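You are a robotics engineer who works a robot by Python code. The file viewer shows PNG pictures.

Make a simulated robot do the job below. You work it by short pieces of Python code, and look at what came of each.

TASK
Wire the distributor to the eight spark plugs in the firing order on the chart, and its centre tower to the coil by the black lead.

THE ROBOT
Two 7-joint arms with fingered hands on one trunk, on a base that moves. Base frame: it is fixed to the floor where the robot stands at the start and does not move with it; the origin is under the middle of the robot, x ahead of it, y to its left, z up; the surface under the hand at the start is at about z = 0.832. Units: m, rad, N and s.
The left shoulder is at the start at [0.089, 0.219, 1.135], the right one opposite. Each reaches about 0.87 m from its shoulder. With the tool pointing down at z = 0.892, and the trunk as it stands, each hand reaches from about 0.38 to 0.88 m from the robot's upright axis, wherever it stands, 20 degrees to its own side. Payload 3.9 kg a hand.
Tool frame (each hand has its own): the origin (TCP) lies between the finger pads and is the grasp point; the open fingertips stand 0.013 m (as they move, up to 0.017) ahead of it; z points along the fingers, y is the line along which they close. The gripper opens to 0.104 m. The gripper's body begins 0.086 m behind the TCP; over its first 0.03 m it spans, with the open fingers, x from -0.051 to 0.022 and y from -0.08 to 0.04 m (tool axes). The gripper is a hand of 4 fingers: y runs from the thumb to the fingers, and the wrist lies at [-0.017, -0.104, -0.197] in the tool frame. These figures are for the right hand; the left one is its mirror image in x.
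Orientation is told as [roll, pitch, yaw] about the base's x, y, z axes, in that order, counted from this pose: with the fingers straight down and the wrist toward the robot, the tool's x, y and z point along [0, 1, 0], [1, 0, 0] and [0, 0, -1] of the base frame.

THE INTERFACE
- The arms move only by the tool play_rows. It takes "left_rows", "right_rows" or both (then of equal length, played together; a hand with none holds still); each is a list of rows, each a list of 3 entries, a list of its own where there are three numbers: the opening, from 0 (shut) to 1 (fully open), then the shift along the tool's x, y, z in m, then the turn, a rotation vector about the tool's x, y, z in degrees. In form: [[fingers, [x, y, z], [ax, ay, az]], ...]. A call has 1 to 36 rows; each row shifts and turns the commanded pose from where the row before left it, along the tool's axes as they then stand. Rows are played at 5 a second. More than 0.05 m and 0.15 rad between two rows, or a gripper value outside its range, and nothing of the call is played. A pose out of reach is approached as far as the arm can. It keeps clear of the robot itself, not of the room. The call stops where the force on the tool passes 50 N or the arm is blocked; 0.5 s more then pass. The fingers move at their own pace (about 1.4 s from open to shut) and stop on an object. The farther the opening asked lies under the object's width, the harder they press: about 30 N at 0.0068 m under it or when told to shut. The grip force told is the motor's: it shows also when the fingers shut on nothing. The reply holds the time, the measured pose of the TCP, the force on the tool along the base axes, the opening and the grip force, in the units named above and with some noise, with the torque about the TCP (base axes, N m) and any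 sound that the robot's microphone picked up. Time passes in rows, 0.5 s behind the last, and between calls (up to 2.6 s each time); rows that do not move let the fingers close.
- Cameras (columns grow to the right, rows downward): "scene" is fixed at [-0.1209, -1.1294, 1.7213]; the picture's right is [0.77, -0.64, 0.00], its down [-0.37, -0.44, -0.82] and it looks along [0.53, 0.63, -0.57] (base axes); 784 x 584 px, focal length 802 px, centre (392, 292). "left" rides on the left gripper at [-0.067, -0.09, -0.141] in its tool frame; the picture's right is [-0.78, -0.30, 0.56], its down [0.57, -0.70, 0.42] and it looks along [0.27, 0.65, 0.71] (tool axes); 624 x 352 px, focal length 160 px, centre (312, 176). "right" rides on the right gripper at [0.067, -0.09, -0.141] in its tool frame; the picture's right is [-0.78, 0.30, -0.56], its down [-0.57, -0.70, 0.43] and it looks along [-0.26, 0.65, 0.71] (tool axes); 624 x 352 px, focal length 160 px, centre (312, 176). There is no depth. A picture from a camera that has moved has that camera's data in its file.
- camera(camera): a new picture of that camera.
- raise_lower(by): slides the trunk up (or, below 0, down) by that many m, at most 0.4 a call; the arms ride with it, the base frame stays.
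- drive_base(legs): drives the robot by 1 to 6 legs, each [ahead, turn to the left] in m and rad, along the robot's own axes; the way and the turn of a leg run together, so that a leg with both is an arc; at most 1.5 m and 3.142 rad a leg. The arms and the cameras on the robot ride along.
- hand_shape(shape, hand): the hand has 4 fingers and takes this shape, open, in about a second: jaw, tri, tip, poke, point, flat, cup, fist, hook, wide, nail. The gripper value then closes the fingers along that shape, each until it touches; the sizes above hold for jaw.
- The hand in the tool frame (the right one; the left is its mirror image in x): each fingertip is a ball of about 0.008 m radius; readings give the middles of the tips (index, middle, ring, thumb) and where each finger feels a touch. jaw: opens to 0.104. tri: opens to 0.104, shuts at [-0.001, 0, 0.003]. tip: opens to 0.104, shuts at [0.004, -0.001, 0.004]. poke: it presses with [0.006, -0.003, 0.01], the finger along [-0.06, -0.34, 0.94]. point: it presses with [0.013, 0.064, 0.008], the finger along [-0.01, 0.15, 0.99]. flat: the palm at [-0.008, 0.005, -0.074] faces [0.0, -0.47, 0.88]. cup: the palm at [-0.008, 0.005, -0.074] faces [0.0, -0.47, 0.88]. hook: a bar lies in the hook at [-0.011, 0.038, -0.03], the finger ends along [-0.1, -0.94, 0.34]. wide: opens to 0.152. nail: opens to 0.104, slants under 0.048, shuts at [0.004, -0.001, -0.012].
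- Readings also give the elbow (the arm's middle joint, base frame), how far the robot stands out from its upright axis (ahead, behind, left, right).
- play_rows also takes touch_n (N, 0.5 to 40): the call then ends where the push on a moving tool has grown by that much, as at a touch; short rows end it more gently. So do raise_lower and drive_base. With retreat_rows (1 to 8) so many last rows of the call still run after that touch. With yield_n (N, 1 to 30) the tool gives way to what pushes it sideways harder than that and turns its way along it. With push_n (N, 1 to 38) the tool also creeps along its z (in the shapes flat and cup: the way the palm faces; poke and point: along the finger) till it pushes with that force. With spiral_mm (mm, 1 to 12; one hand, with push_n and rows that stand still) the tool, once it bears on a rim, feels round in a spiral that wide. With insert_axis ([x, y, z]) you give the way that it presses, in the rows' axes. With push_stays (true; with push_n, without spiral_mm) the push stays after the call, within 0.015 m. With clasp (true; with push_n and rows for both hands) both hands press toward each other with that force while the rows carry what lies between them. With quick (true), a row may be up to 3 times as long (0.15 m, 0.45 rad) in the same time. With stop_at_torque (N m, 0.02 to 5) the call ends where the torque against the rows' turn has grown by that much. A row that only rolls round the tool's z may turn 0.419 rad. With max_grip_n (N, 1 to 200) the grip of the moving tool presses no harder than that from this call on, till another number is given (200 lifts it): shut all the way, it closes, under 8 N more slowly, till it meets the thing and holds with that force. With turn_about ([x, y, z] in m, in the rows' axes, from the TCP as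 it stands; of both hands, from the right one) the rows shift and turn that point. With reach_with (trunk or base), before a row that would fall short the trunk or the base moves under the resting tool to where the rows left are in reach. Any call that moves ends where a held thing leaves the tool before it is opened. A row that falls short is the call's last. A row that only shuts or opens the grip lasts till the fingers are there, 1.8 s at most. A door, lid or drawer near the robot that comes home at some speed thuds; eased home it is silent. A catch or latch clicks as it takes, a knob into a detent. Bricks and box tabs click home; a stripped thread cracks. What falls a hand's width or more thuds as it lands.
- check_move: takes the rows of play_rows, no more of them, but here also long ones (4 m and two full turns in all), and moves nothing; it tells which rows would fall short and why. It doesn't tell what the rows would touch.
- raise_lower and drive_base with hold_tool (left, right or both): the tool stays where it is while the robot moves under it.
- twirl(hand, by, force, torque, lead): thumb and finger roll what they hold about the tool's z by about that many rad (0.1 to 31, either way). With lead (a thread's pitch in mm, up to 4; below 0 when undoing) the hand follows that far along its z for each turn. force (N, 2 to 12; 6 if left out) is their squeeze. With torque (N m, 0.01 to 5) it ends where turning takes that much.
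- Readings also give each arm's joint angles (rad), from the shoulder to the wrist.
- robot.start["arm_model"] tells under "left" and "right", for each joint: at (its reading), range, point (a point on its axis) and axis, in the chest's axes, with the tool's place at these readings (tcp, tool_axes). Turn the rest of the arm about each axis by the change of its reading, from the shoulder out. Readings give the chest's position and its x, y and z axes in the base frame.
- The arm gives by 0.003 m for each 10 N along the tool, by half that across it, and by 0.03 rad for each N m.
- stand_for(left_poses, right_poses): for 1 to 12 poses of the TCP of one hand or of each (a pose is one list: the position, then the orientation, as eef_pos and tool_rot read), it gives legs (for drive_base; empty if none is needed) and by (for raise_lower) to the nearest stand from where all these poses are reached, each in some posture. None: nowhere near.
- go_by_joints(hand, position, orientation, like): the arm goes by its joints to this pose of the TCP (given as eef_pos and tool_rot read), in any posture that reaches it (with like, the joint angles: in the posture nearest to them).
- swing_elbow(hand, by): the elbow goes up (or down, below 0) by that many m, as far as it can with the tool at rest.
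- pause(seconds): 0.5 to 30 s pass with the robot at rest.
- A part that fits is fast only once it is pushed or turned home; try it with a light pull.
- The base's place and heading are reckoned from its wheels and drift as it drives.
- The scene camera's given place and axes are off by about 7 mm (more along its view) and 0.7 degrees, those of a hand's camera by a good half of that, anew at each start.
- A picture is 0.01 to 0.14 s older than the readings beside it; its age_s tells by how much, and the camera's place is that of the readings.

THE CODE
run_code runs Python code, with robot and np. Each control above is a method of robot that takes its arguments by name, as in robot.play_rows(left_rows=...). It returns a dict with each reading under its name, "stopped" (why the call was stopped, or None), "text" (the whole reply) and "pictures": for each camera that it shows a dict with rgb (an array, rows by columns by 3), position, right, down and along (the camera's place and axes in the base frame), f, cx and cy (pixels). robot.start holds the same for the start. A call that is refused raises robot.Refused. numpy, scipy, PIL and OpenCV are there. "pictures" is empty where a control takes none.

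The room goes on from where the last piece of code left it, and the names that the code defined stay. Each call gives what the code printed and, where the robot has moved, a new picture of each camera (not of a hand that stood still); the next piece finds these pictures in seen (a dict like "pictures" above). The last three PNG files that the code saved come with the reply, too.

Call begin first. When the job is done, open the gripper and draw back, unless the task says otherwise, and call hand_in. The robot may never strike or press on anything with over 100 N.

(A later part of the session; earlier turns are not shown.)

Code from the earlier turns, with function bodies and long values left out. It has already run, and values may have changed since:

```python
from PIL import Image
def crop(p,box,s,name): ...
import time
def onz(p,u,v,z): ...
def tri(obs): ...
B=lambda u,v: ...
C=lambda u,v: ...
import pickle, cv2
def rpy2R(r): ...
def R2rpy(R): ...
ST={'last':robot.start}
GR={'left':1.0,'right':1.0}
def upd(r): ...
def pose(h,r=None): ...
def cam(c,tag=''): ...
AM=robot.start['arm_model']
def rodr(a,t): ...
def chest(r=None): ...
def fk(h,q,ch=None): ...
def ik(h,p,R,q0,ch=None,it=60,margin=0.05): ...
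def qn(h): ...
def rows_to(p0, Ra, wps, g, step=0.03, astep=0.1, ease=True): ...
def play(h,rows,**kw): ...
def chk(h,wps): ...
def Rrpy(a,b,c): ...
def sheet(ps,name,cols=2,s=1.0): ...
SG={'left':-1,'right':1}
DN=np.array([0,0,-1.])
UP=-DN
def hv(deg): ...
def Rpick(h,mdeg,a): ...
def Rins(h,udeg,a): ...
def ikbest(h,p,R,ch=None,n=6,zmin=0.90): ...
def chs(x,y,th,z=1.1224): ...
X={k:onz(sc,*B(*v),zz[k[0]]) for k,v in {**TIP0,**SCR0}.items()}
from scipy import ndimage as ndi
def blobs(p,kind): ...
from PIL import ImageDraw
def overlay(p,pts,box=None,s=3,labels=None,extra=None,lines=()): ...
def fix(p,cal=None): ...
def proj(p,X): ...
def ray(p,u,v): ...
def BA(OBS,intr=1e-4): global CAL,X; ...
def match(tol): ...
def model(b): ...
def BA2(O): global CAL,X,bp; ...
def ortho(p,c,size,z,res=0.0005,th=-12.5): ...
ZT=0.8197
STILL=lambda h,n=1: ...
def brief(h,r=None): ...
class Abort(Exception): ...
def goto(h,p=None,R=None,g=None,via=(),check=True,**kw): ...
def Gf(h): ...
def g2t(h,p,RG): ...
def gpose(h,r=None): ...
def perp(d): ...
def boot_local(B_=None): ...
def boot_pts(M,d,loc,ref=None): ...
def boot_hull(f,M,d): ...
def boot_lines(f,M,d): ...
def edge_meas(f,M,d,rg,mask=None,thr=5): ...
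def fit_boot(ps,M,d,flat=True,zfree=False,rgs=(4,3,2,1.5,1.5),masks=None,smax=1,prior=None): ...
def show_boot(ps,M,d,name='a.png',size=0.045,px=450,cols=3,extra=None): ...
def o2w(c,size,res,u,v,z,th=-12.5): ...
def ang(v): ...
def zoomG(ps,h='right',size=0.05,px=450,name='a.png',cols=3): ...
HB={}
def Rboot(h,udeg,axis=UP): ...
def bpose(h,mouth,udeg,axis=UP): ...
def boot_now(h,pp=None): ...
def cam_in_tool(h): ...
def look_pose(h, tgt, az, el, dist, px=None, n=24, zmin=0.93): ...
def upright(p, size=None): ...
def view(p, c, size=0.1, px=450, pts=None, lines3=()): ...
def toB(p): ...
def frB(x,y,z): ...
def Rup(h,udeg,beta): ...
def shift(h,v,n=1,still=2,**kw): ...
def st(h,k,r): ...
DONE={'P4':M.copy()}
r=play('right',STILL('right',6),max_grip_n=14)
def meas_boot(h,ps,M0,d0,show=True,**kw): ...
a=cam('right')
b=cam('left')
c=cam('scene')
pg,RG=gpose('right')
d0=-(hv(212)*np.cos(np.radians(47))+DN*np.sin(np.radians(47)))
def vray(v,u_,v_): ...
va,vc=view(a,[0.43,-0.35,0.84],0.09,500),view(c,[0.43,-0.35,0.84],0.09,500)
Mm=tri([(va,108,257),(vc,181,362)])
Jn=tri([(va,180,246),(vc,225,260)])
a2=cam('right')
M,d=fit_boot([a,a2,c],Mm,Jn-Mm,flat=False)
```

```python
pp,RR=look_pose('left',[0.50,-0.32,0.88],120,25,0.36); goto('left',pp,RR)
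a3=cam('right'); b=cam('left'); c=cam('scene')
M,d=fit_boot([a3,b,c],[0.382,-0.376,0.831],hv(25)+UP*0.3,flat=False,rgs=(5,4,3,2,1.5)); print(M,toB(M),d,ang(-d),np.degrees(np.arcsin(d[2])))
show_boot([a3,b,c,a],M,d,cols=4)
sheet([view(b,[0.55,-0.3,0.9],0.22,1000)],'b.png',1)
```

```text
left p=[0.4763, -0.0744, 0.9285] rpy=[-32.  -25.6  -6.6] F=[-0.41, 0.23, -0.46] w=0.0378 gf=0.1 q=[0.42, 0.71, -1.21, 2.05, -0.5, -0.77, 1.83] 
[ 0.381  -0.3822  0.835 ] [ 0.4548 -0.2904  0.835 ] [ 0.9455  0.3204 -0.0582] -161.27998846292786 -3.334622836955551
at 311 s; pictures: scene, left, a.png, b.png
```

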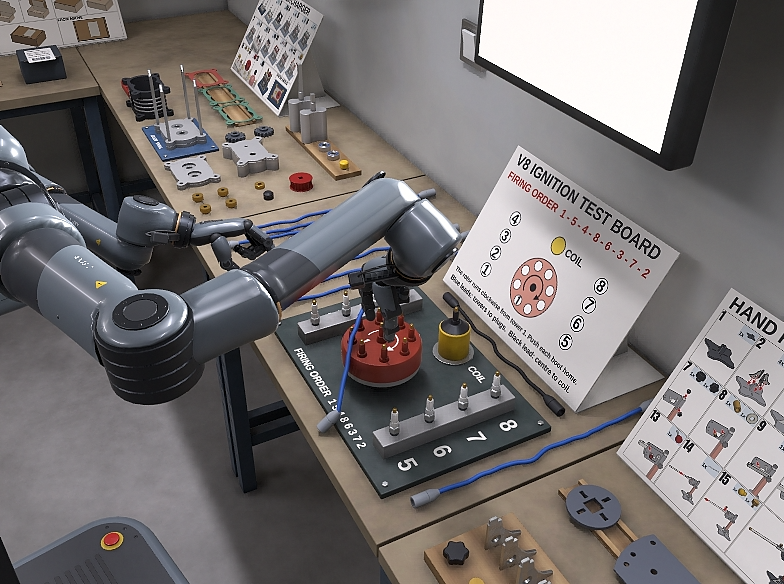

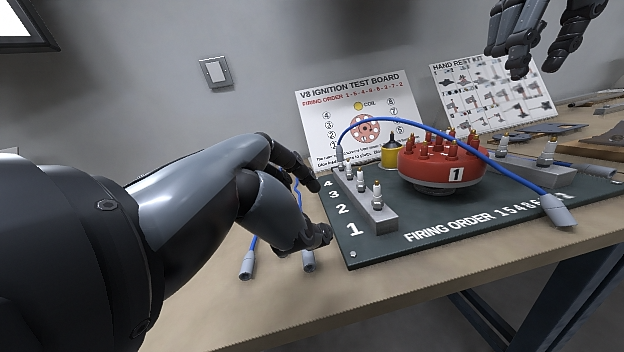

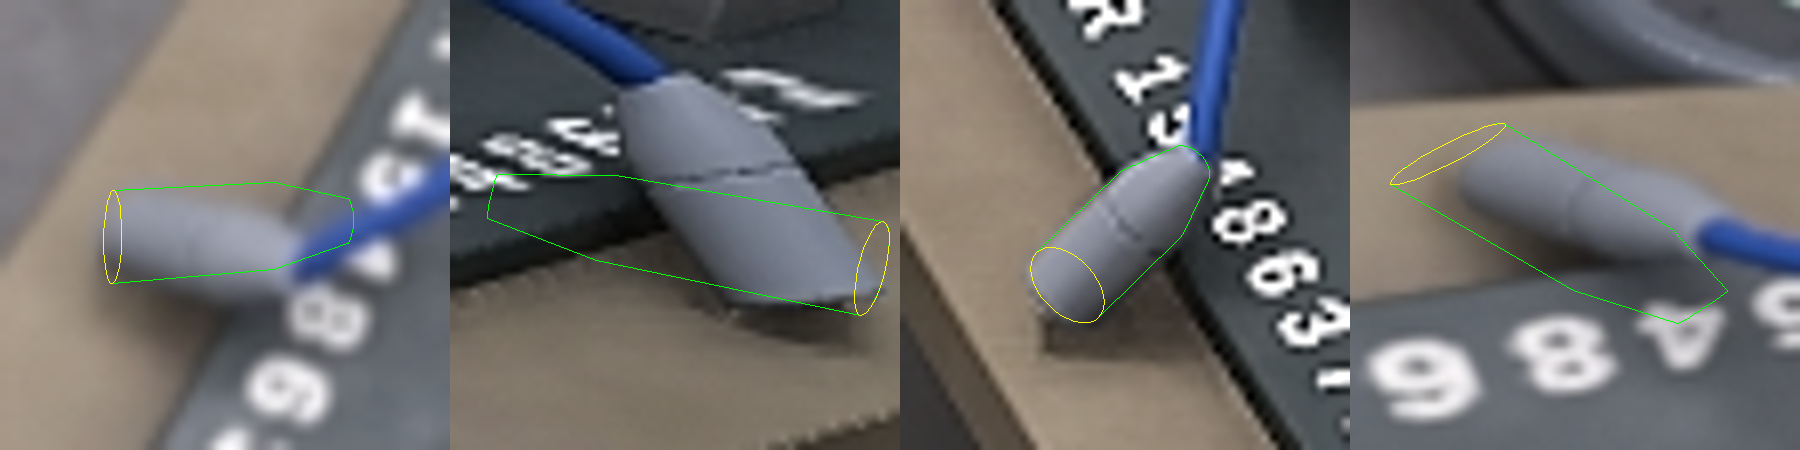

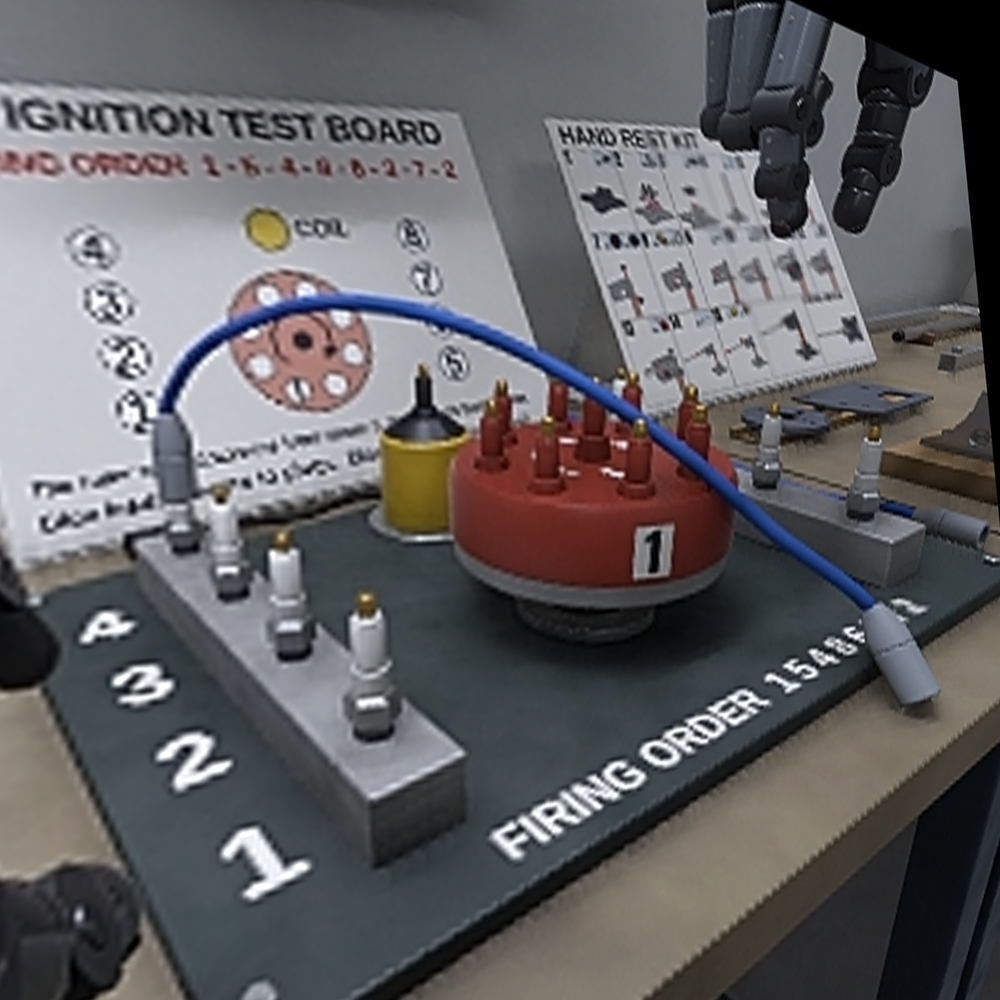

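```python
vb=view(b,[0.55,-0.3,0.9],0.22,1000); vc=view(c,[0.39,-0.375,0.84],0.045,450); va=view(a3,[0.39,-0.375,0.84],0.045,450)
fc=fix(c); m0=proj(fc,M); j0=proj(fc,M+d*0.042)
Mm=tri([(vb,915,690),(fc,*m0)]); Jn=tri([(vb,873,608),(fc,*j0)]); print(Mm,Jn,np.linalg.norm(Jn-Mm))
M,d=fit_boot([a3,b,c],Mm,Jn-Mm,flat=False,rgs=(4,3,2,1.5)); print(M,toB(M),d,ang(-d),np.degrees(np.arcsin(d[2])))
show_boot([a3,b,c],M,d);
```

```text
[ 0.3859 -0.3774  0.8298] [ 0.4094 -0.3877  0.8559] 0.03655462592249897
[ 0.3843 -0.3768  0.8281] [ 0.4569 -0.2844  0.8281] [ 0.6611 -0.2643  0.7022] 158.20590016471695 44.60401814569122
at 311 s; pictures: a.png
```

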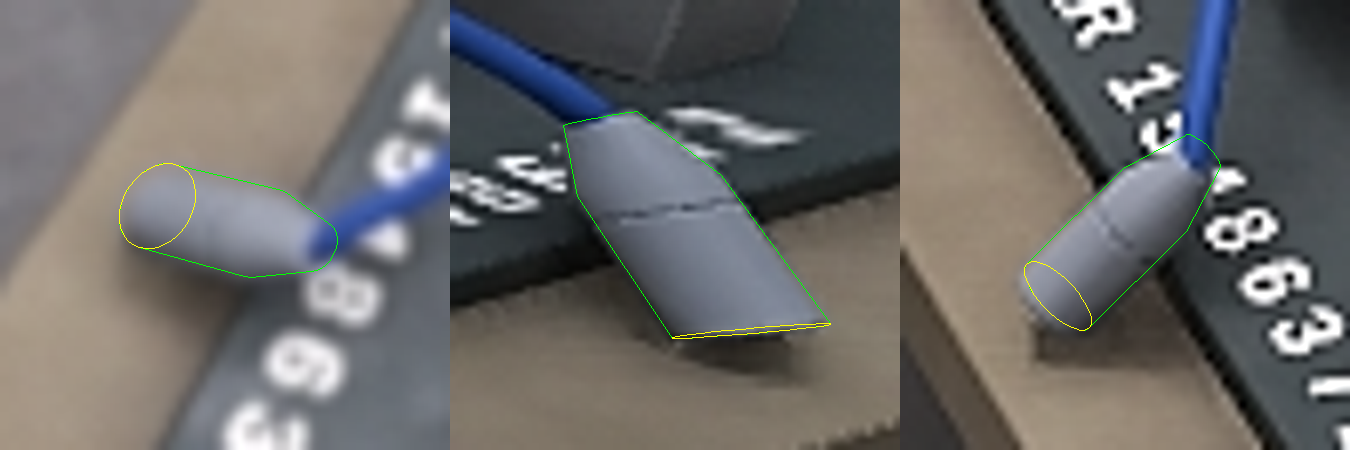

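```python
def bluemask(p):
    im=p['rgb'].astype(float); r,g,b=im[...,0],im[...,1],im[...,2]
    return np.clip(((b-r)/(b+r+20)-0.12)/0.15,0,1)*(b>g+5)
def trace(ps,P0,t0,n=8,ds=0.01,rad=0.008):
    fs=[fix(p) for p in ps]; ms=[bluemask(p).astype(np.float32) for p in ps]
    P=np.array(P0,float); t=np.array(t0,float)/np.linalg.norm(t0); out=[P.copy()]; scs=[]
    g=np.arange(-rad,rad+1e-9,0.0005); A,B_=np.meshgrid(g,g)
    for i in range(n):
        a,b=perp(t); Q=t*ds+A[...,None]*a+B_[...,None]*b; Q=P+Q/np.linalg.norm(Q,axis=-1,keepdims=True)*ds; S=[]
        for f,m in zip(fs,ms):
            sg=max(0.6,0.002*f['f']/max(0.05,(P-f['position'])@f['along'])); mm=cv2.GaussianBlur(m,(0,0),sg)
            uv=(proj(f,Q)-0.5).astype(np.float32); S.append(cv2.remap(mm,uv[...,0],uv[...,1],cv2.INTER_LINEAR))
        S=np.mean(S,0)-0.1*(A**2+B_**2)/rad**2; j=np.unravel_index(S.argmax(),S.shape)
        w=np.maximum(S-(S[j]-0.06),0); Pn=(Q*w[...,None]).sum((0,1))/w.sum(); tn=(Pn-P)/np.linalg.norm(Pn-P)
        t=tn if i==0 else (tn+t)/np.linalg.norm(tn+t); P=Pn; out.append(P.copy()); scs.append(round(float(S[j]),2))
    return np.array(out),scs
Cb,s_=trace([a3,b,c],M+d*0.041,hv(25)+UP*0.6,n=36); print(Cb[:9],s_); print(Cb[9::3])
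def showpts(ps,ctr,pts,size=0.1,px=500,name='a.png',cols=3):
    vs=[view(p,ctr,size,px) for p in ps]; ims=[overlay(v,proj(v,np.array(pts)),None,1) for v in vs]
    if name: sheet(ims,name,min(cols,len(ims)))
    return ims
showpts([a3,b,c],[0.53,-0.3,0.92],Cb,0.2,600);
```

```text
[[ 0.4114 -0.3876  0.8569]
 [ 0.4165 -0.3826  0.8637]
 [ 0.4229 -0.3784  0.8701]
 [ 0.4288 -0.373   0.8758]
 [ 0.4351 -0.3677  0.8814]
 [ 0.4415 -0.3627  0.8871]
 [ 0.448  -0.3581  0.893 ]
 [ 0.4543 -0.3538  0.8993]
 [ 0.46   -0.3488  0.9058]] [0.92, 0.9, 0.93, 0.96, 0.97, 0.96, 0.95, 0.93, 0.88, 0.83, 0.85, 0.88, 0.87, 0.81, 0.88, 0.86, 0.79, 0.4, 0.3, 0.3, 0.3, 0.3, 0.31, 0.3, 0.3, 0.32, 0.3, 0.29, 0.29, 0.28, 0.29, 0.28, 0.28, 0.28, 0.26, 0.27]
[[ 0.4657 -0.3439  0.9123]
 [ 0.4841 -0.3301  0.9312]
 [ 0.5064 -0.3188  0.9473]
 [ 0.5299 -0.3074  0.9611]
 [ 0.5542 -0.2964  0.9724]
 [ 0.5791 -0.2842  0.9806]
 [ 0.6045 -0.2702  0.9838]
 [ 0.6301 -0.2569  0.981 ]
 [ 0.6548 -0.2448  0.9712]
 [ 0.6773 -0.2356  0.9556]]
at 311 s; pictures: a.png
```

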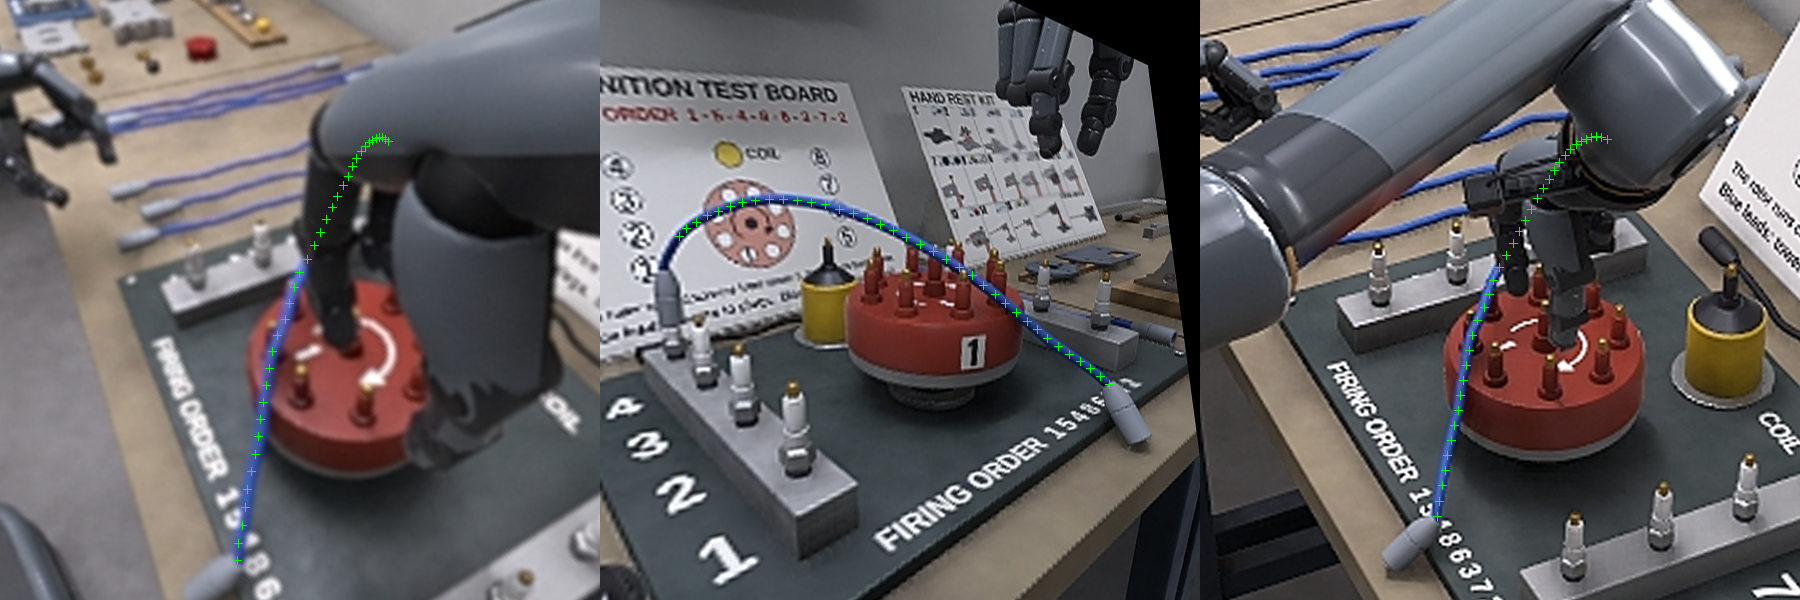

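```python
pg=Cb[4]; RG=Rpick('right',218,-25); zt=RG[:,2]
goto('right',*g2t('right',pg-zt*0.06,RG),g=0.3)
goto('right',*g2t('right',pg-zt*0.02,RG),exact=True,step=0.01)
b=cam('left'); a=cam('right'); c=cam('scene')
Cb2,s_=trace([b,a,c],Cb[0],Cb[2]-Cb[0],n=6); print(Cb2-Cb[:7],s_)
showpts([a,b,c],pg,Cb2,0.07);
```

```text
right p=[0.4167, -0.3821, 0.9412] rpy=[-24.4  -5.4 115.3] F=[-0.18, 0.0, -0.41] w=0.0311 gf=0.0 q=[-0.23, 1.29, 0.2, 1.86, 2.14, -1.48, -2.0] 
right p=[0.4292, -0.3722, 0.905] rpy=[-24.9  -5.8 115.8] F=[0.19, -0.52, -0.02] w=0.0311 gf=0.0 q=[-0.13, 1.23, 0.06, 1.8, 2.07, -1.45, -2.05] 
[[ 0.      0.      0.    ]
 [ 0.0001  0.0002 -0.0002]
 [-0.0002  0.001  -0.0005]
 [-0.0001  0.0007 -0.0003]
 [-0.0001  0.0006 -0.0001]
 [-0.      0.0007 -0.0003]
 [ 0.0001  0.0005 -0.0003]] [0.89, 0.92, 0.93, 0.94, 0.91, 0.6]
at 317 s; pictures: scene, right, a.png
```

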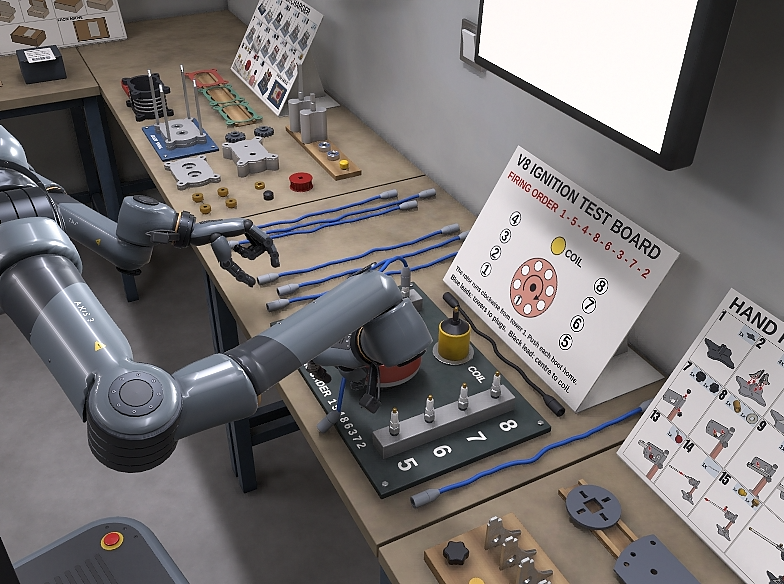

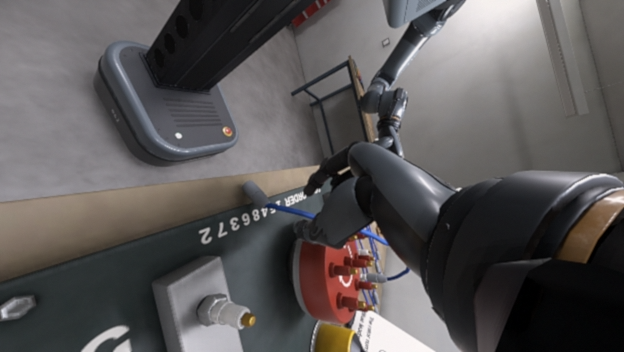

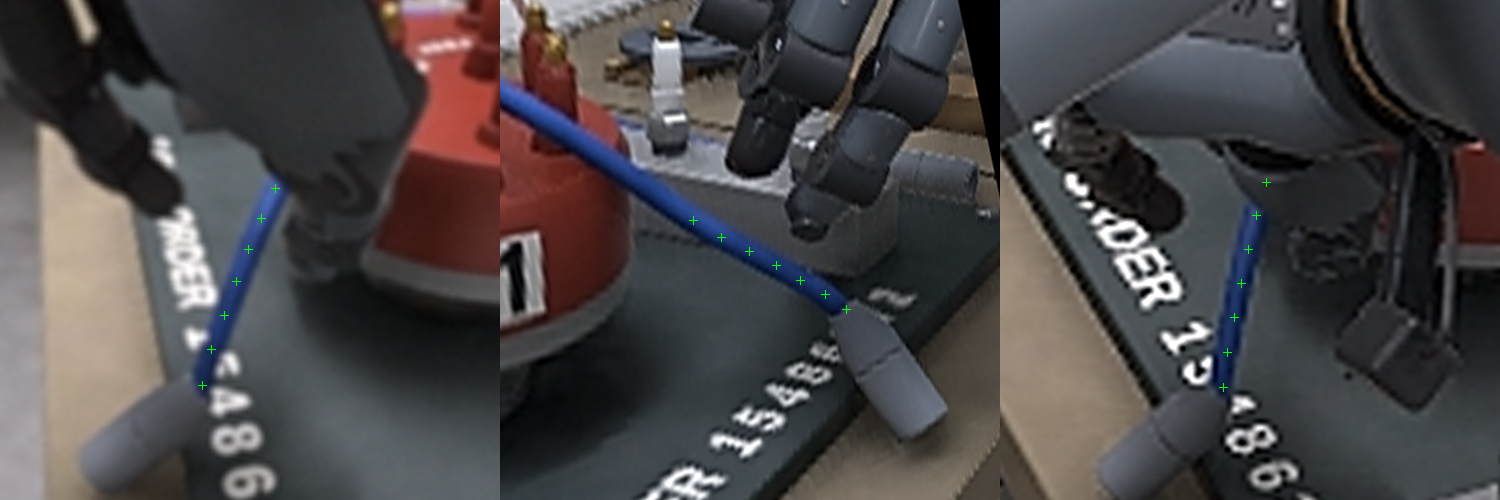

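```python
goto('right',*g2t('right',Cb2[4]+zt*0.001,RG),exact=True,step=0.006)
GR['right']=0.0
r=play('right',STILL('right',4),max_grip_n=12); brief('right'); print(r['right_fingertips'])
b1=cam('left'); a1=cam('right')
p,R=pose('right'); goto('right',p+[0,0,0.05],R,step=0.006); upd(robot.pause(seconds=1))
b=cam('left'); a=cam('right'); c=cam('scene'); pg=gpose('right')[0]
sheet([view(q,Cb2[4],0.08) for q in (a1,b1)]+[view(q,pg-[0,0,0.02],0.08) for q in (a,b,c)],'a.png',3)
```

```text
right p=[0.437, -0.3648, 0.8832] rpy=[-24.3  -5.8 115.7] F=[-0.1, -0.5, -0.37] w=0.0311 gf=0.1 q=[-0.07, 1.19, -0.02, 1.76, 2.02, -1.44, -2.05] 
right p=[0.437, -0.3648, 0.8833] rpy=[-24.3  -5.8 115.6] F=[-0.02, 0.1, -0.03] w=0.0001 gf=12.1 q=[-0.07, 1.19, -0.02, 1.76, 2.02, -1.44, -2.05] 
[[0.007, 0.007, 0.0048], [-0.0114, -0.0021, -0.0513], [-0.0301, -0.0064, -0.0594], [0.0007, -0.01, 0.0038]]
right p=[0.4391, -0.3627, 0.9348] rpy=[-24.3  -5.8 115.6] F=[-0.15, 0.03, -0.37] w=0.0001 gf=12.1 q=[-0.1, 1.26, 0.08, 1.83, 2.1, -1.46, -1.97]
at 326 s; pictures: scene, right, a.png
```

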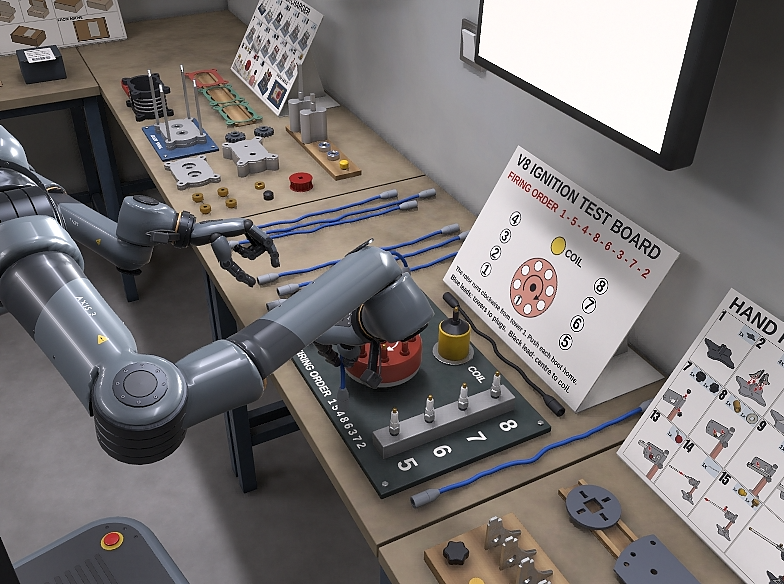

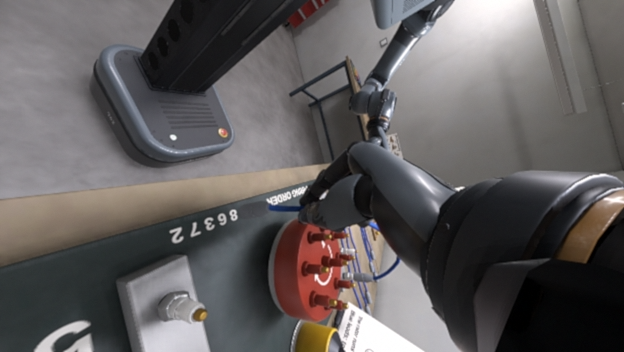

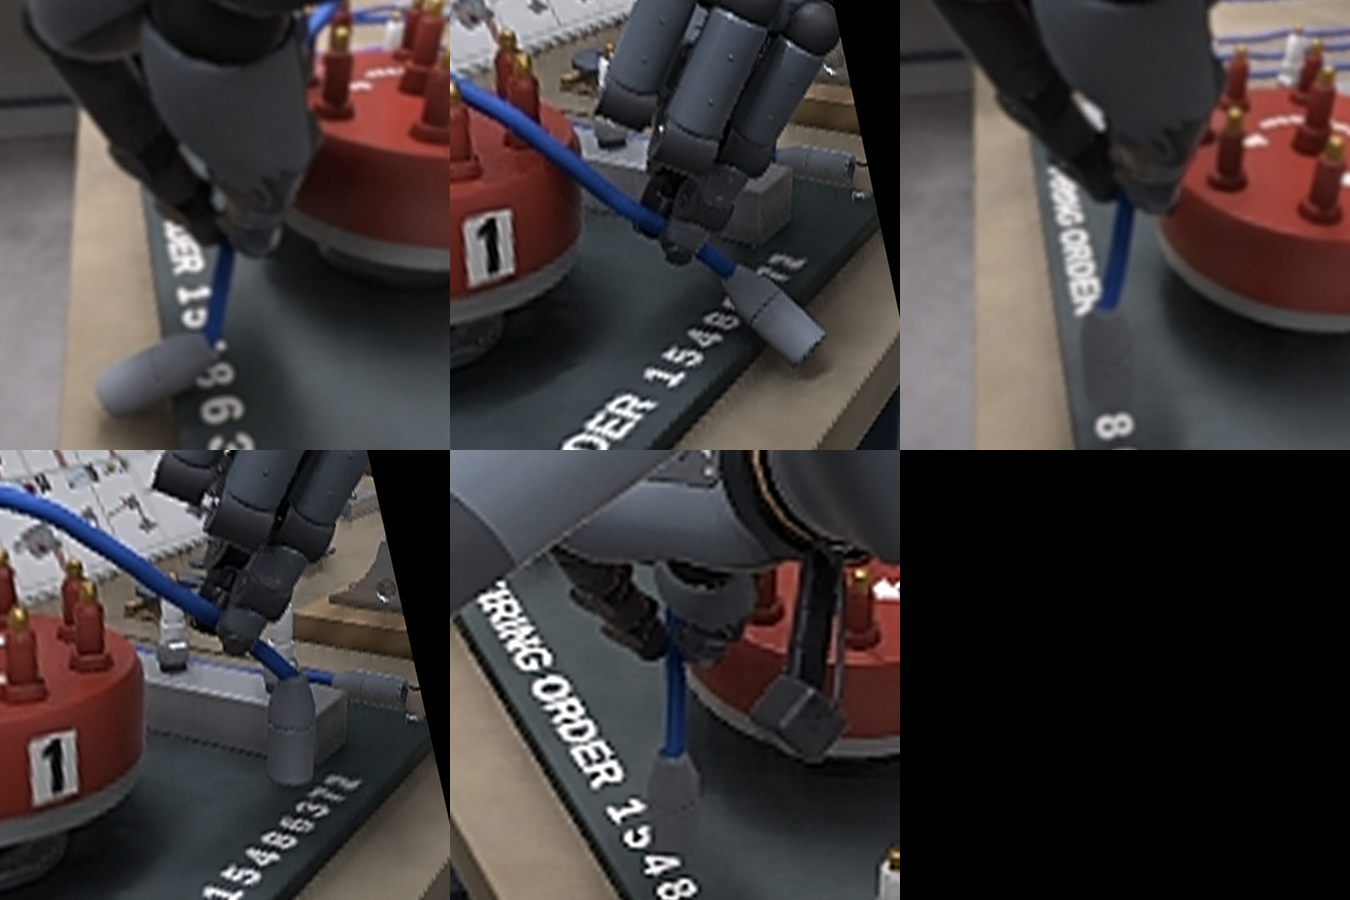

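```python
def chain(pts,rs,ds=0.008):
    out=[]
    for (p,r),(q,s) in zip(zip(pts[:-1],rs[:-1]),zip(pts[1:],rs[1:])):
        p,q=np.array(p,float),np.array(q,float); n=max(1,int(np.ceil(np.linalg.norm(q-p)/max(ds,min(r,s)*0.6))))
        out+=[np.r_[p+(q-p)*t,r+(s-r)*t] for t in np.arange(n+1)/n]
    return out
def hand_sph(h,w):
    y=w/2+0.008; k=w/0.1
    S=chain([(0.008,y,0.004),(0.009,y+0.012-0.01*k,-0.012),(0.011,y*0.7+0.024,-0.034),(0.012,0.036,-0.08)],[0.0085,0.010,0.0115,0.013])
    S+=chain([(-0.011,0.036,-0.08),(-0.011,0.032,-0.035),(-0.011,0.006,-0.032),(-0.011,-0.004,-0.048)],[0.013,0.0115,0.010,0.008])
    S+=chain([(-0.036,0.032,-0.082),(-0.033,0.024,-0.037),(-0.031,0.0,-0.038),(-0.03,-0.007,-0.054)],[0.013,0.0115,0.010,0.008])
    S+=chain([(0,-y-0.002,0.002),(0,-y-0.013+0.01*k,-0.018),(0,-y*0.4-0.031,-0.046),(0,-0.04,-0.095)],[0.011,0.0125,0.016,0.022])
    for x in (0.005,-0.03): S+=chain([(x,0.025,-0.095),(x*0.8-0.002,-0.02,-0.125)],[0.02,0.026])
    S+=chain([(-0.017,-0.045,-0.148),(-0.017,-0.104,-0.197)],[0.04,0.048])
    S+=chain([(0.07,-0.096,-0.152),(0.02,-0.08,-0.18)],[0.02,0.014])
    S=np.array(S); S[:,0]*=SG[h]; return S
def body_sph(h,p,R,w,pts=None):
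    S=hand_sph(h,w); S=np.c_[p+S[:,:3]@R.T,S[:,3]]
    if pts is not None: S=np.vstack([S,chain([pts[1],pts[3],pts[4],pts[5],pts[6]],[0.065,0.06,0.045,0.04,0.045])])
    return S
def now_sph(h,r=None):
    r=r or ST['last']; return body_sph(h,*pose(h,r),r[h+'_grip_width'],fk(h,np.array(r[h+'_joint angles']),chest(r))[2])
def draw_sph(v,S,col=(0,255,0)):
    im=Image.fromarray(v['rgb'] if isinstance(v,dict) else v); d=ImageDraw.Draw(im); uv=proj(v,S[:,:3]); z=(S[:,:3]-v['position'])@v['along']
    for (u,w),zz,r in zip(uv,z,S[:,3]):
        if zz>0.05: rr=r*v['f']/zz; d.ellipse([u-rr,w-rr,u+rr,w+rr],outline=col)
    return np.array(im)
S=now_sph('right'); SL=now_sph('left'); pgl=gpose('left')[0]
sheet([draw_sph(view(b,pg+[0,0,0.05],0.11,600),S),draw_sph(view(c,pg+[-0.1,-0.05,0.1],0.3,600),S),draw_sph(view(c,pgl+[-0.06,0.03,0.03],0.13,600),SL),draw_sph(view(a,pg,0.1,600),S[:-30])],'a.png',2)
```

```text
at 326 s; pictures: a.png
```

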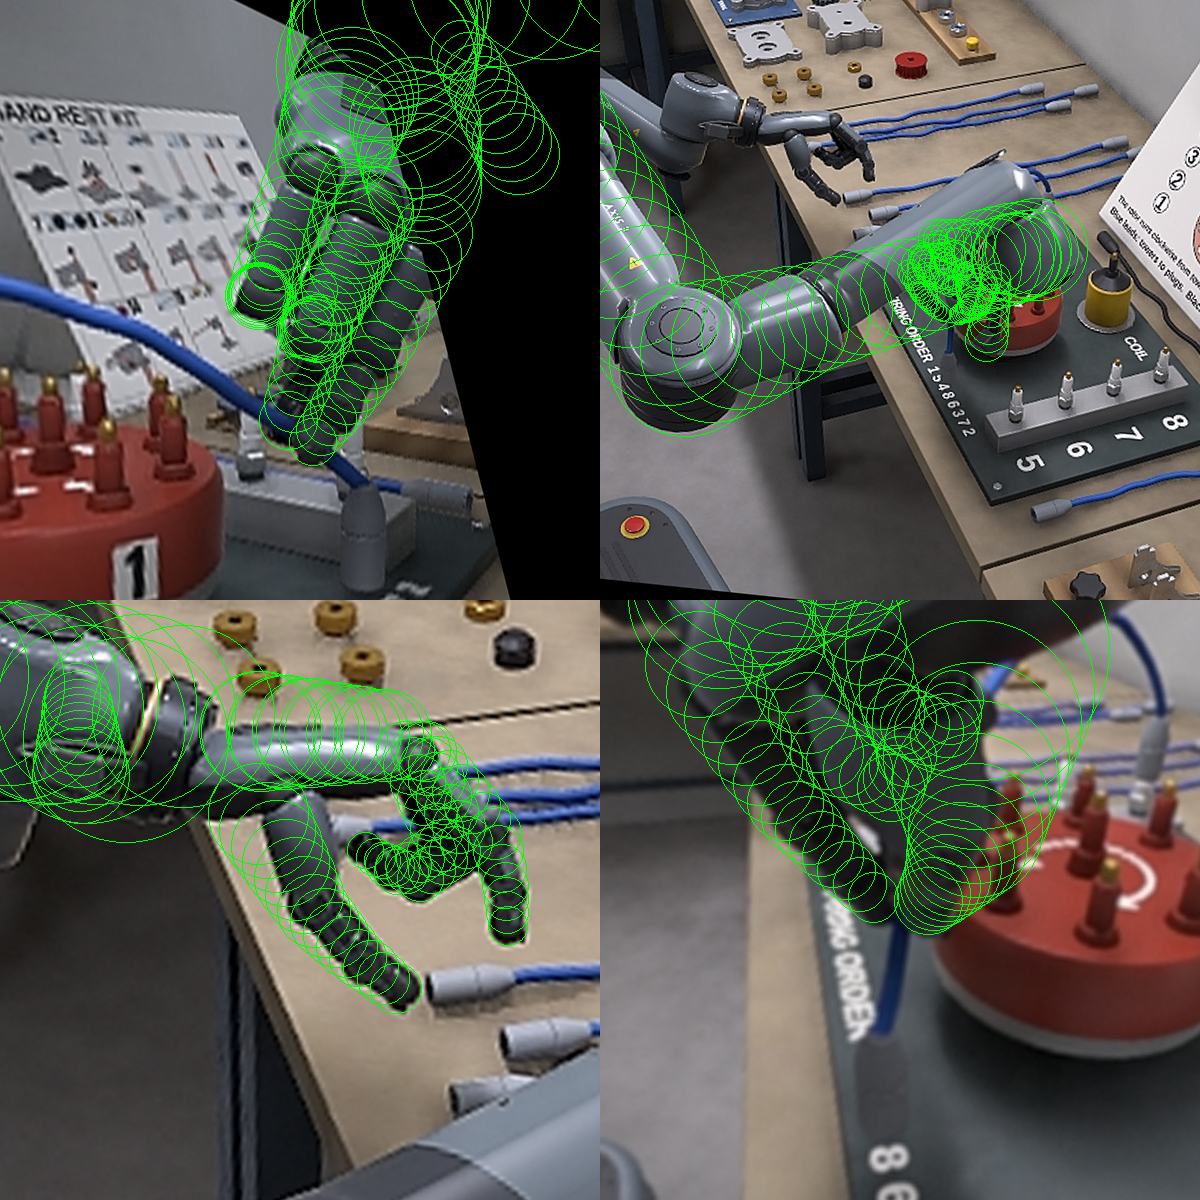

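```python
_,_,pts,axs=fk('right',qn('right')); print(proj(fix(c),pts[5]+axs[5]*0.06),proj(fix(c),pts[5]-axs[5]*0.06),proj(fix(c),pts[5]))
def arm_sph(h,q,ch=None):
    _,_,pts,axs=fk(h,q,ch); e=pts[5]+FOFF[h]*axs[5]*0.055
    return np.array(chain([pts[1],pts[3],pts[4],e,pts[5]],[0.065,0.06,0.043,0.037,0.045]))
HS={}
def body(h,p,R,w,q=None,ch=None):
    key=(h,round(w,3))
    if key not in HS: HS[key]=hand_sph(h,w)
    S=HS[key]; S=np.c_[p+S[:,:3]@R.T,S[:,3]]
    return S if q is None else np.vstack([S,arm_sph(h,q,ch)])
def now_sph(h): return body(h,*pose(h),ST['last'][h+'_grip_width'],qn(h))
def sd_box(P,lo,hi):
    lo,hi=np.array(lo),np.array(hi); q=np.abs(P-(lo+hi)/2)-(hi-lo)/2
    return np.linalg.norm(np.maximum(q,0),axis=1)+np.minimum(q.max(1),0)
def sd_cyl(P,c,r,z0,z1):
    q=np.c_[np.linalg.norm(P[:,:2]-c[:2],axis=1)-r,np.abs(P[:,2]-(z0+z1)/2)-(z1-z0)/2]
    return np.linalg.norm(np.maximum(q,0),axis=1)+np.minimum(q.max(1),0)
POSTS=[k for k in X if k[0]!='S']
def env_clear(S,skip=(),done=None,detail=False):
    P=S[:,:3]; Pb=toB(P); done=DONE if done is None else done; D={}
    o=toB(X['C'])-[0.5933,-0.2229,0.9428]; Pb=Pb-[o[0],o[1],0]
    D['table']=sd_box(Pb,[0.437,-2,0.77],[1.2,2,ZT]); D['board']=sd_box(Pb,[0.475,-0.45,0.8],[0.78,0.005,0.833])
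    D['wall']=1.04-Pb[:,0]; D['light']=sd_box(Pb,[0.83,-0.52,1.275],[1.1,-0.05,2])
    n=np.array([-0.268,0,0.15]); n/=np.linalg.norm(n)
    D['chart']=np.maximum((Pb-[0.835,0,0.82])@n,sd_box(Pb,[0.83,-1.0,0.8],[1.1,-0.008,1.092]))
    D['leftstuff']=np.minimum(sd_box(Pb,[0.45,0.42,0.8],[1.1,1.2,0.87]),sd_box(Pb,[0.45,0.6,0.8],[1.1,1.2,0.99]))
    D['rightstuff']=sd_box(Pb,[0.45,-1.0,0.8],[1.1,-0.56,0.91])
    for y in (-0.0721,-0.3736): D['rail%.1f'%y]=sd_box(Pb,[0.513,y-0.017,0.8],[0.745,y+0.017,0.862])
    D['cap']=sd_cyl(P,X['C'],0.067,0.85,0.912); D['coil']=sd_cyl(P,X['K'],0.027,0.83,0.90)
    for k in POSTS:
        if k in skip: continue
        z=X[k][2]
        if k in done: D[k]=np.minimum(sd_cyl(P,X[k],0.009,0.85,z+0.011),sd_cyl(P,X[k],0.006,0.85,z+0.026))
        else: D[k]=np.minimum(sd_cyl(P,X[k],0.0055,0.85,z-0.002),sd_cyl(P,X[k],0.003,0.85,z+0.004))
    R_={k:(v-S[:,3]).min() for k,v in D.items()}; k=min(R_,key=R_.get)
    return R_ if detail else (R_[k],k)
def pair_clear(A,B_):
    return (np.linalg.norm(A[:,None,:3]-B_[None,:,:3],axis=2)-A[:,None,3]-B_[None,:,3]).min()
FOFF={'right':1,'left':1}
_,_,pts,axs=fk('left',qn('left')); print('L',proj(fix(c),pts[5]+axs[5]*0.06),proj(fix(c),pts[5]-axs[5]*0.06),proj(fix(c),pts[5]))
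M,d=meas_boot('right',[b,c,a],gpose('right')[0]+hv(218)*0.033+[0,0,-0.064],UP,rgs=(5,4,3,2,1.5))
print(M-gpose('right')[0])
```

```text
[425.3229 348.1412] [375.0441 271.6714] [400.3443 310.1509]
L [133.4849 252.0471] [149.5789 187.0525] [141.4383 219.9277]
mouth [ 0.4122 -0.3881  0.8638] axis [-0.0023  0.0798  0.9968] in tool [ 0.0608 -0.0183  0.0488] [-0.4346  0.174  -0.8837]
[-0.0251 -0.0242 -0.0661]
at 326 s; pictures: a.png
```

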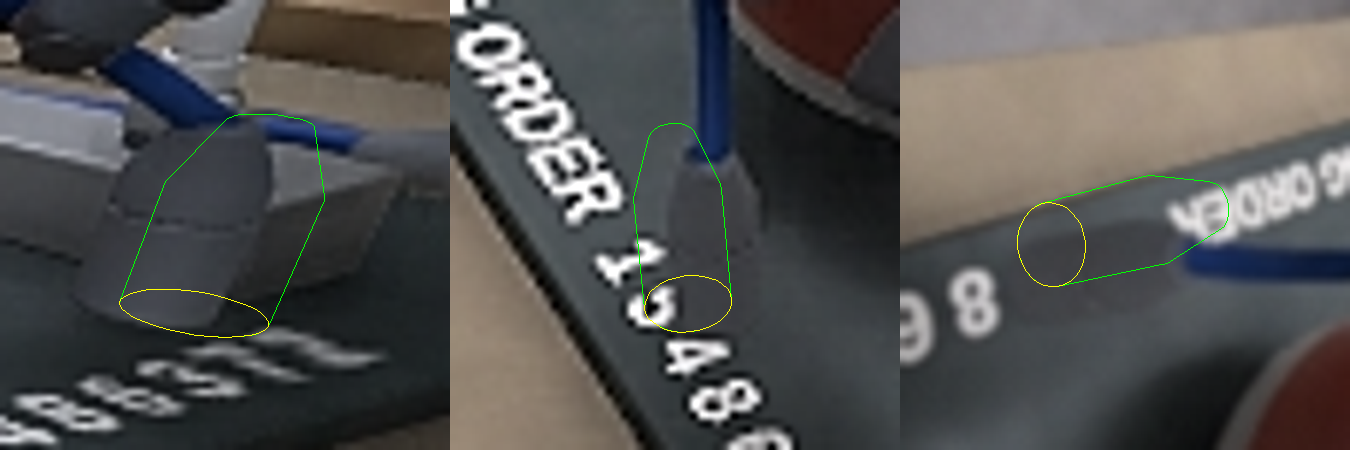

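```python
FOFF={'right':-1,'left':1}
def score_map(f,M,d,hw,black=False):
    # score of shifting the boot template by (du,dv), |du|,|dv|<=hw, on a 2x upsampled crop
    U=2; _,uv=boot_hull(f,M,d); c0=np.floor(uv.min(0)-hw-8).astype(int); c1=np.ceil(uv.max(0)+hw+8).astype(int)
    im=np.array(Image.fromarray(f['rgb']).crop((*c0,*c1)).resize(tuple((c1-c0)*U),Image.BICUBIC)).astype(np.float32)
    im=cv2.GaussianBlur(im,(0,0),1.2); lg=np.log(im+25)
    ch=[lg.mean(2),2.0*(lg[...,2]-lg[...,0]),3.0*(lg[...,1]-0.5*(lg[...,0]+lg[...,2]))]
    gx=[cv2.Sobel(x,cv2.CV_32F,1,0)/8*U for x in ch]; gy=[cv2.Sobel(x,cv2.CV_32F,0,1)/8*U for x in ch]
    P=(uv-c0)*U; P2=np.roll(P,-1,0); ln=np.linalg.norm(P2-P,axis=1); cs=np.r_[0,np.cumsum(ln)]; s=np.linspace(0.01,cs[-1]-0.01,70); i=np.searchsorted(cs,s)-1
    Q=P[i]+(P2-P)[i]*((s-cs[i])/ln[i])[:,None]; T=(P2-P)[i]/ln[i][:,None]; n=hw*U; S=np.zeros((2*n+1,2*n+1),np.float32)
    for q,t in zip(Q,T):
        x,y=int(q[0]),int(q[1]); sl=(slice(y-n,y+n+1),slice(x-n,x+n+1))
        gn=np.sqrt(sum((a[sl]*t[1]-b[sl]*t[0])**2 for a,b in zip(gx,gy))); gt=np.sqrt(sum((a[sl]*t[0]+b[sl]*t[1])**2 for a,b in zip(gx,gy)))
        S+=gn**2/(gn**2+4*gt**2+0.03**2)
    S/=len(Q)
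    br=lg[...,2]-lg[...,0]; gr=lg[...,1]-0.5*(lg[...,0]+lg[...,2]); lum=im.mean(2)
    if black: col=np.exp(-0.5*((br-0.04)/0.08)**2-0.5*(gr/0.04)**2)*(lum<95)
    else: col=np.exp(-0.5*((br-0.11)/0.07)**2-0.5*((gr+0.012)/0.03)**2)*np.clip((lum-40)/15,0,1)*np.clip((215-lum)/20,0,1)
    K=np.zeros(im.shape[:2],np.uint8); cv2.fillConvexPoly(K,np.round((P-0.5)*8).astype(np.int32),1,shift=3)
    Ki=cv2.erode(K,np.ones((3,3))).astype(np.float32); Ko=(cv2.dilate(K,np.ones((9,9)))-cv2.dilate(K,np.ones((3,3)))).astype(np.float32)
    Kk=(Ki/Ki.sum()-0.5*Ko/Ko.sum())[n:-n,n:-n]
    S2=cv2.matchTemplate(col.astype(np.float32),np.ascontiguousarray(Kk),cv2.TM_CCORR)
    return S+0.6*S2,U
def search_boot(ps,M,d,rad=0.012,zr=None,black=False,st_=0.0005):
    M=np.array(M,float); g=np.arange(-rad,rad+1e-9,st_); gz=g if zr is None else np.arange(-zr,zr+1e-9,st_)
    G=np.stack(np.meshgrid(g,g,gz,indexing='ij'),-1).reshape(-1,3); tot=-0.05*(G**2).sum(1)/rad**2; per=[]
    for p in ps:
        f=fix(p); c=M+d*0.02; duv=proj(f,c+G)-proj(f,c); hw=int(min(60,np.ceil(np.abs(duv).max())+1))
        S,U=score_map(f,M,d,hw,black); v=ndi.map_coordinates(S,[(duv[:,1]+hw)*U,(duv[:,0]+hw)*U],order=1,mode='nearest'); per.append(v); tot+=v
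    j=tot.argmax(); return M+G[j],[round(float(v[j]),2) for v in per],[round(float(v.max()),2) for v in per]
def find_hang(ps,M0,rad=0.012,black=False,show=True,extra=None,tilt=0.02,zr=None):
    M,s1,s2=search_boot(ps,M0,UP,rad,zr,black); M,s1,s2=search_boot(ps,M,UP,0.003,None,black,0.00025)
    good=[p for p,s in zip(ps,s1) if s>0.55]
    d=UP
    if len(good)>=2:
        Ms=M.copy(); M,d=fit_boot(good,M,UP,flat=False,rgs=(1.5,1.2,1.2),prior=lambda MM,dd:np.r_[dd[:2]/tilt*3,(MM-Ms)/0.001*2])
    print('hang',M,d,s1,s2)
    if show: show_boot(ps,M,d,extra=extra)
    return M,d
t0=time.time(); M,d=find_hang([b,c,a],gpose('right')[0]+hv(218)*0.033+[0,0,-0.064]); print(M-gpose('right')[0],time.time()-t0)
```

```text
hang [ 0.4186 -0.3902  0.8617] [-0.0039 -0.0025  1.    ] [1.03, 0.82, 0.73] [1.05, 0.86, 0.81]
[-0.0187 -0.0263 -0.0683] 0.8090801239013672
at 326 s; pictures: a.png
```

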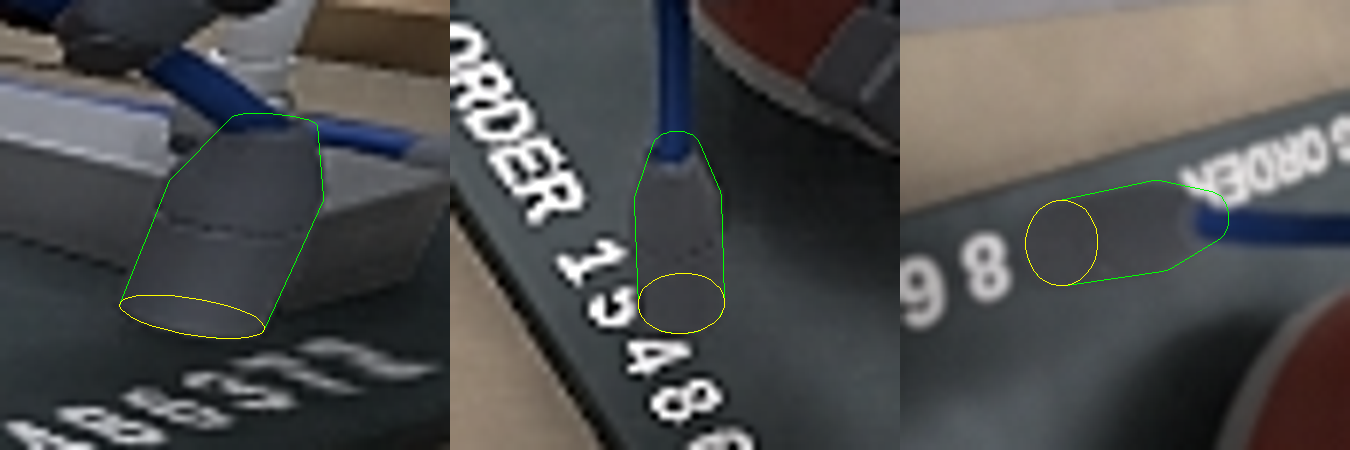

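```python
p,R=pose('right'); JT={'right':R.T@(M+UP*0.042-p)}
def hold_pose(h,mouth,az,t):
    R=g2t(h,[0,0,0],Rpick(h,az,-t))[1]; return np.array(mouth)+UP*0.042-R@JT[h],R
def ik2(h,p,R,ch=None,seeds=None):
    best=None
    for q0 in seeds or [qn(h),AM[h]['q0']]:
        q,e,mg,pts=ik(h,p,R,q0,ch,it=28)
        s=mg if e<0.002 else -e
        if best is None or s>best[0]: best=(s,q)
        if s>0.2: break
    return best
def Rpush(h,mode,u,beta): return Rup(h,u,beta) if mode=='up' else Rins(h,u,90-beta)
def push_cands(h,k,done=None,ch=None,modes=(('up',30),('up',42),('up',55),('dn',50),('dn',62)),us=range(0,360,15),minc=0.001,wopen=0.03):
    out=[]
    for mode,beta in modes:
        for u in us:
            RG=Rpush(h,mode,u,beta); cl=(1,'')
            for dv,w in ((UP*0.015,wopen),(UP*-0.001,0.016),(UP*0.0,0.026),(UP*0.025+hv(u)*0.02,wopen),(UP*0.035+hv(u)*0.045,wopen)):
                cl=min(cl,env_clear(body(h,*g2t(h,X[k]+dv,RG),w),skip=(k,),done=done))
                if cl[0]<minc: break
            if cl[0]<minc: continue
            pp,RR=g2t(h,X[k]+UP*0.008,RG); mg,q=ik2(h,pp,RR,ch)
            if mg<0.08: continue
            ca=env_clear(arm_sph(h,q,ch),done=done)
            if ca[0]<0.01: continue
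            out.append(dict(mode=mode,beta=beta,u=u,cl=cl,mg=mg,q=q,ca=ca,RG=RG,S=body(h,*g2t(h,X[k]+UP*0.015,RG),wopen,q,ch)))
    return out
t0=time.time(); PC=push_cands('left','T3'); print(time.time()-t0)
HC=[]
for az in (150,170,190,210,230,250):
    for t in (-15,0,15,30):
        pp,RR=hold_pose('right',X['T3']-UP*0.005,az,t); mg,q=ik2('right',pp,RR)
        if mg>0.1:
            S=body('right',pp-UP*0.01,RR,0.0,q); ec=env_clear(S)
            if ec[0]>0.004: HC.append(dict(az=az,t=t,S=S,mg=mg,ec=ec))
for pc in PC:
    cs=sorted([(round(pair_clear(pc['S'],hc['S']),3),hc['az'],hc['t']) for hc in HC],reverse=True)
    print(pc['mode'],pc['beta'],pc['u'],round(pc['cl'][0],3),pc['cl'][1],round(pc['mg'],2),[(float(a),b_,c_) for a,b_,c_ in cs[:4]])
```

```text
1.4327690601348877
up 30 45 0.003 T4 0.41 [(-0.016, 150, -15), (-0.017, 250, 30), (-0.019, 230, 30), (-0.02, 170, 30)]
up 30 105 0.002 T2 0.22 [(0.006, 150, -15), (-0.005, 170, -15), (-0.007, 170, 0), (-0.01, 170, 15)]
up 30 120 0.007 T2 0.09 [(0.004, 170, -15), (-0.001, 150, -15), (-0.008, 190, -15), (-0.011, 210, -15)]
up 42 45 0.002 T4 0.41 [(-0.002, 150, 30), (-0.005, 170, 30), (-0.007, 190, 30), (-0.008, 150, 15)]
up 42 60 0.001 T2 0.49 [(-0.001, 150, 30), (-0.003, 170, 30), (-0.005, 190, 30), (-0.008, 210, 30)]
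up 42 120 0.003 T2 0.15 [(0.014, 150, -15), (0.01, 170, 15), (0.008, 170, 0), (0.005, 170, -15)]
up 55 45 0.002 T4 0.32 [(0.01, 170, 30), (0.008, 150, 30), (0.005, 190, 30), (0.001, 210, 30)]
up 55 60 0.001 T2 0.54 [(0.009, 190, 30), (0.009, 170, 30), (0.008, 150, 30), (0.003, 210, 30)]
dn 50 120 0.002 T2 0.33 [(0.016, 150, 0), (0.012, 170, 15), (0.012, 150, -15), (0.01, 150, 15)]
dn 50 135 0.008 T2 0.49 [(0.018, 150, 0), (0.018, 150, -15), (0.014, 170, 0), (0.011, 170, 15)]
dn 50 150 0.005 C 0.58 [(0.024, 150, -15), (0.019, 170, 0), (0.016, 170, -15), (0.014, 150, 0)]
dn 50 195 0.003 T4 0.26 [(0.025, 190, -15), (0.02, 170, -15), (0.018, 210, 0), (0.018, 210, -15)]
dn 62 135 0.004 T2 0.4 [(0.021, 150, 0), (0.019, 170, 15), (0.018, 150, 15), (0.018, 150, -15)]
dn 62 150 0.004 C 0.54 [(0.027, 150, 0), (0.024, 150, -15), (0.02, 170, 15), (0.02, 170, 0)]
at 326 s; pictures: none, as the robot has not moved
```

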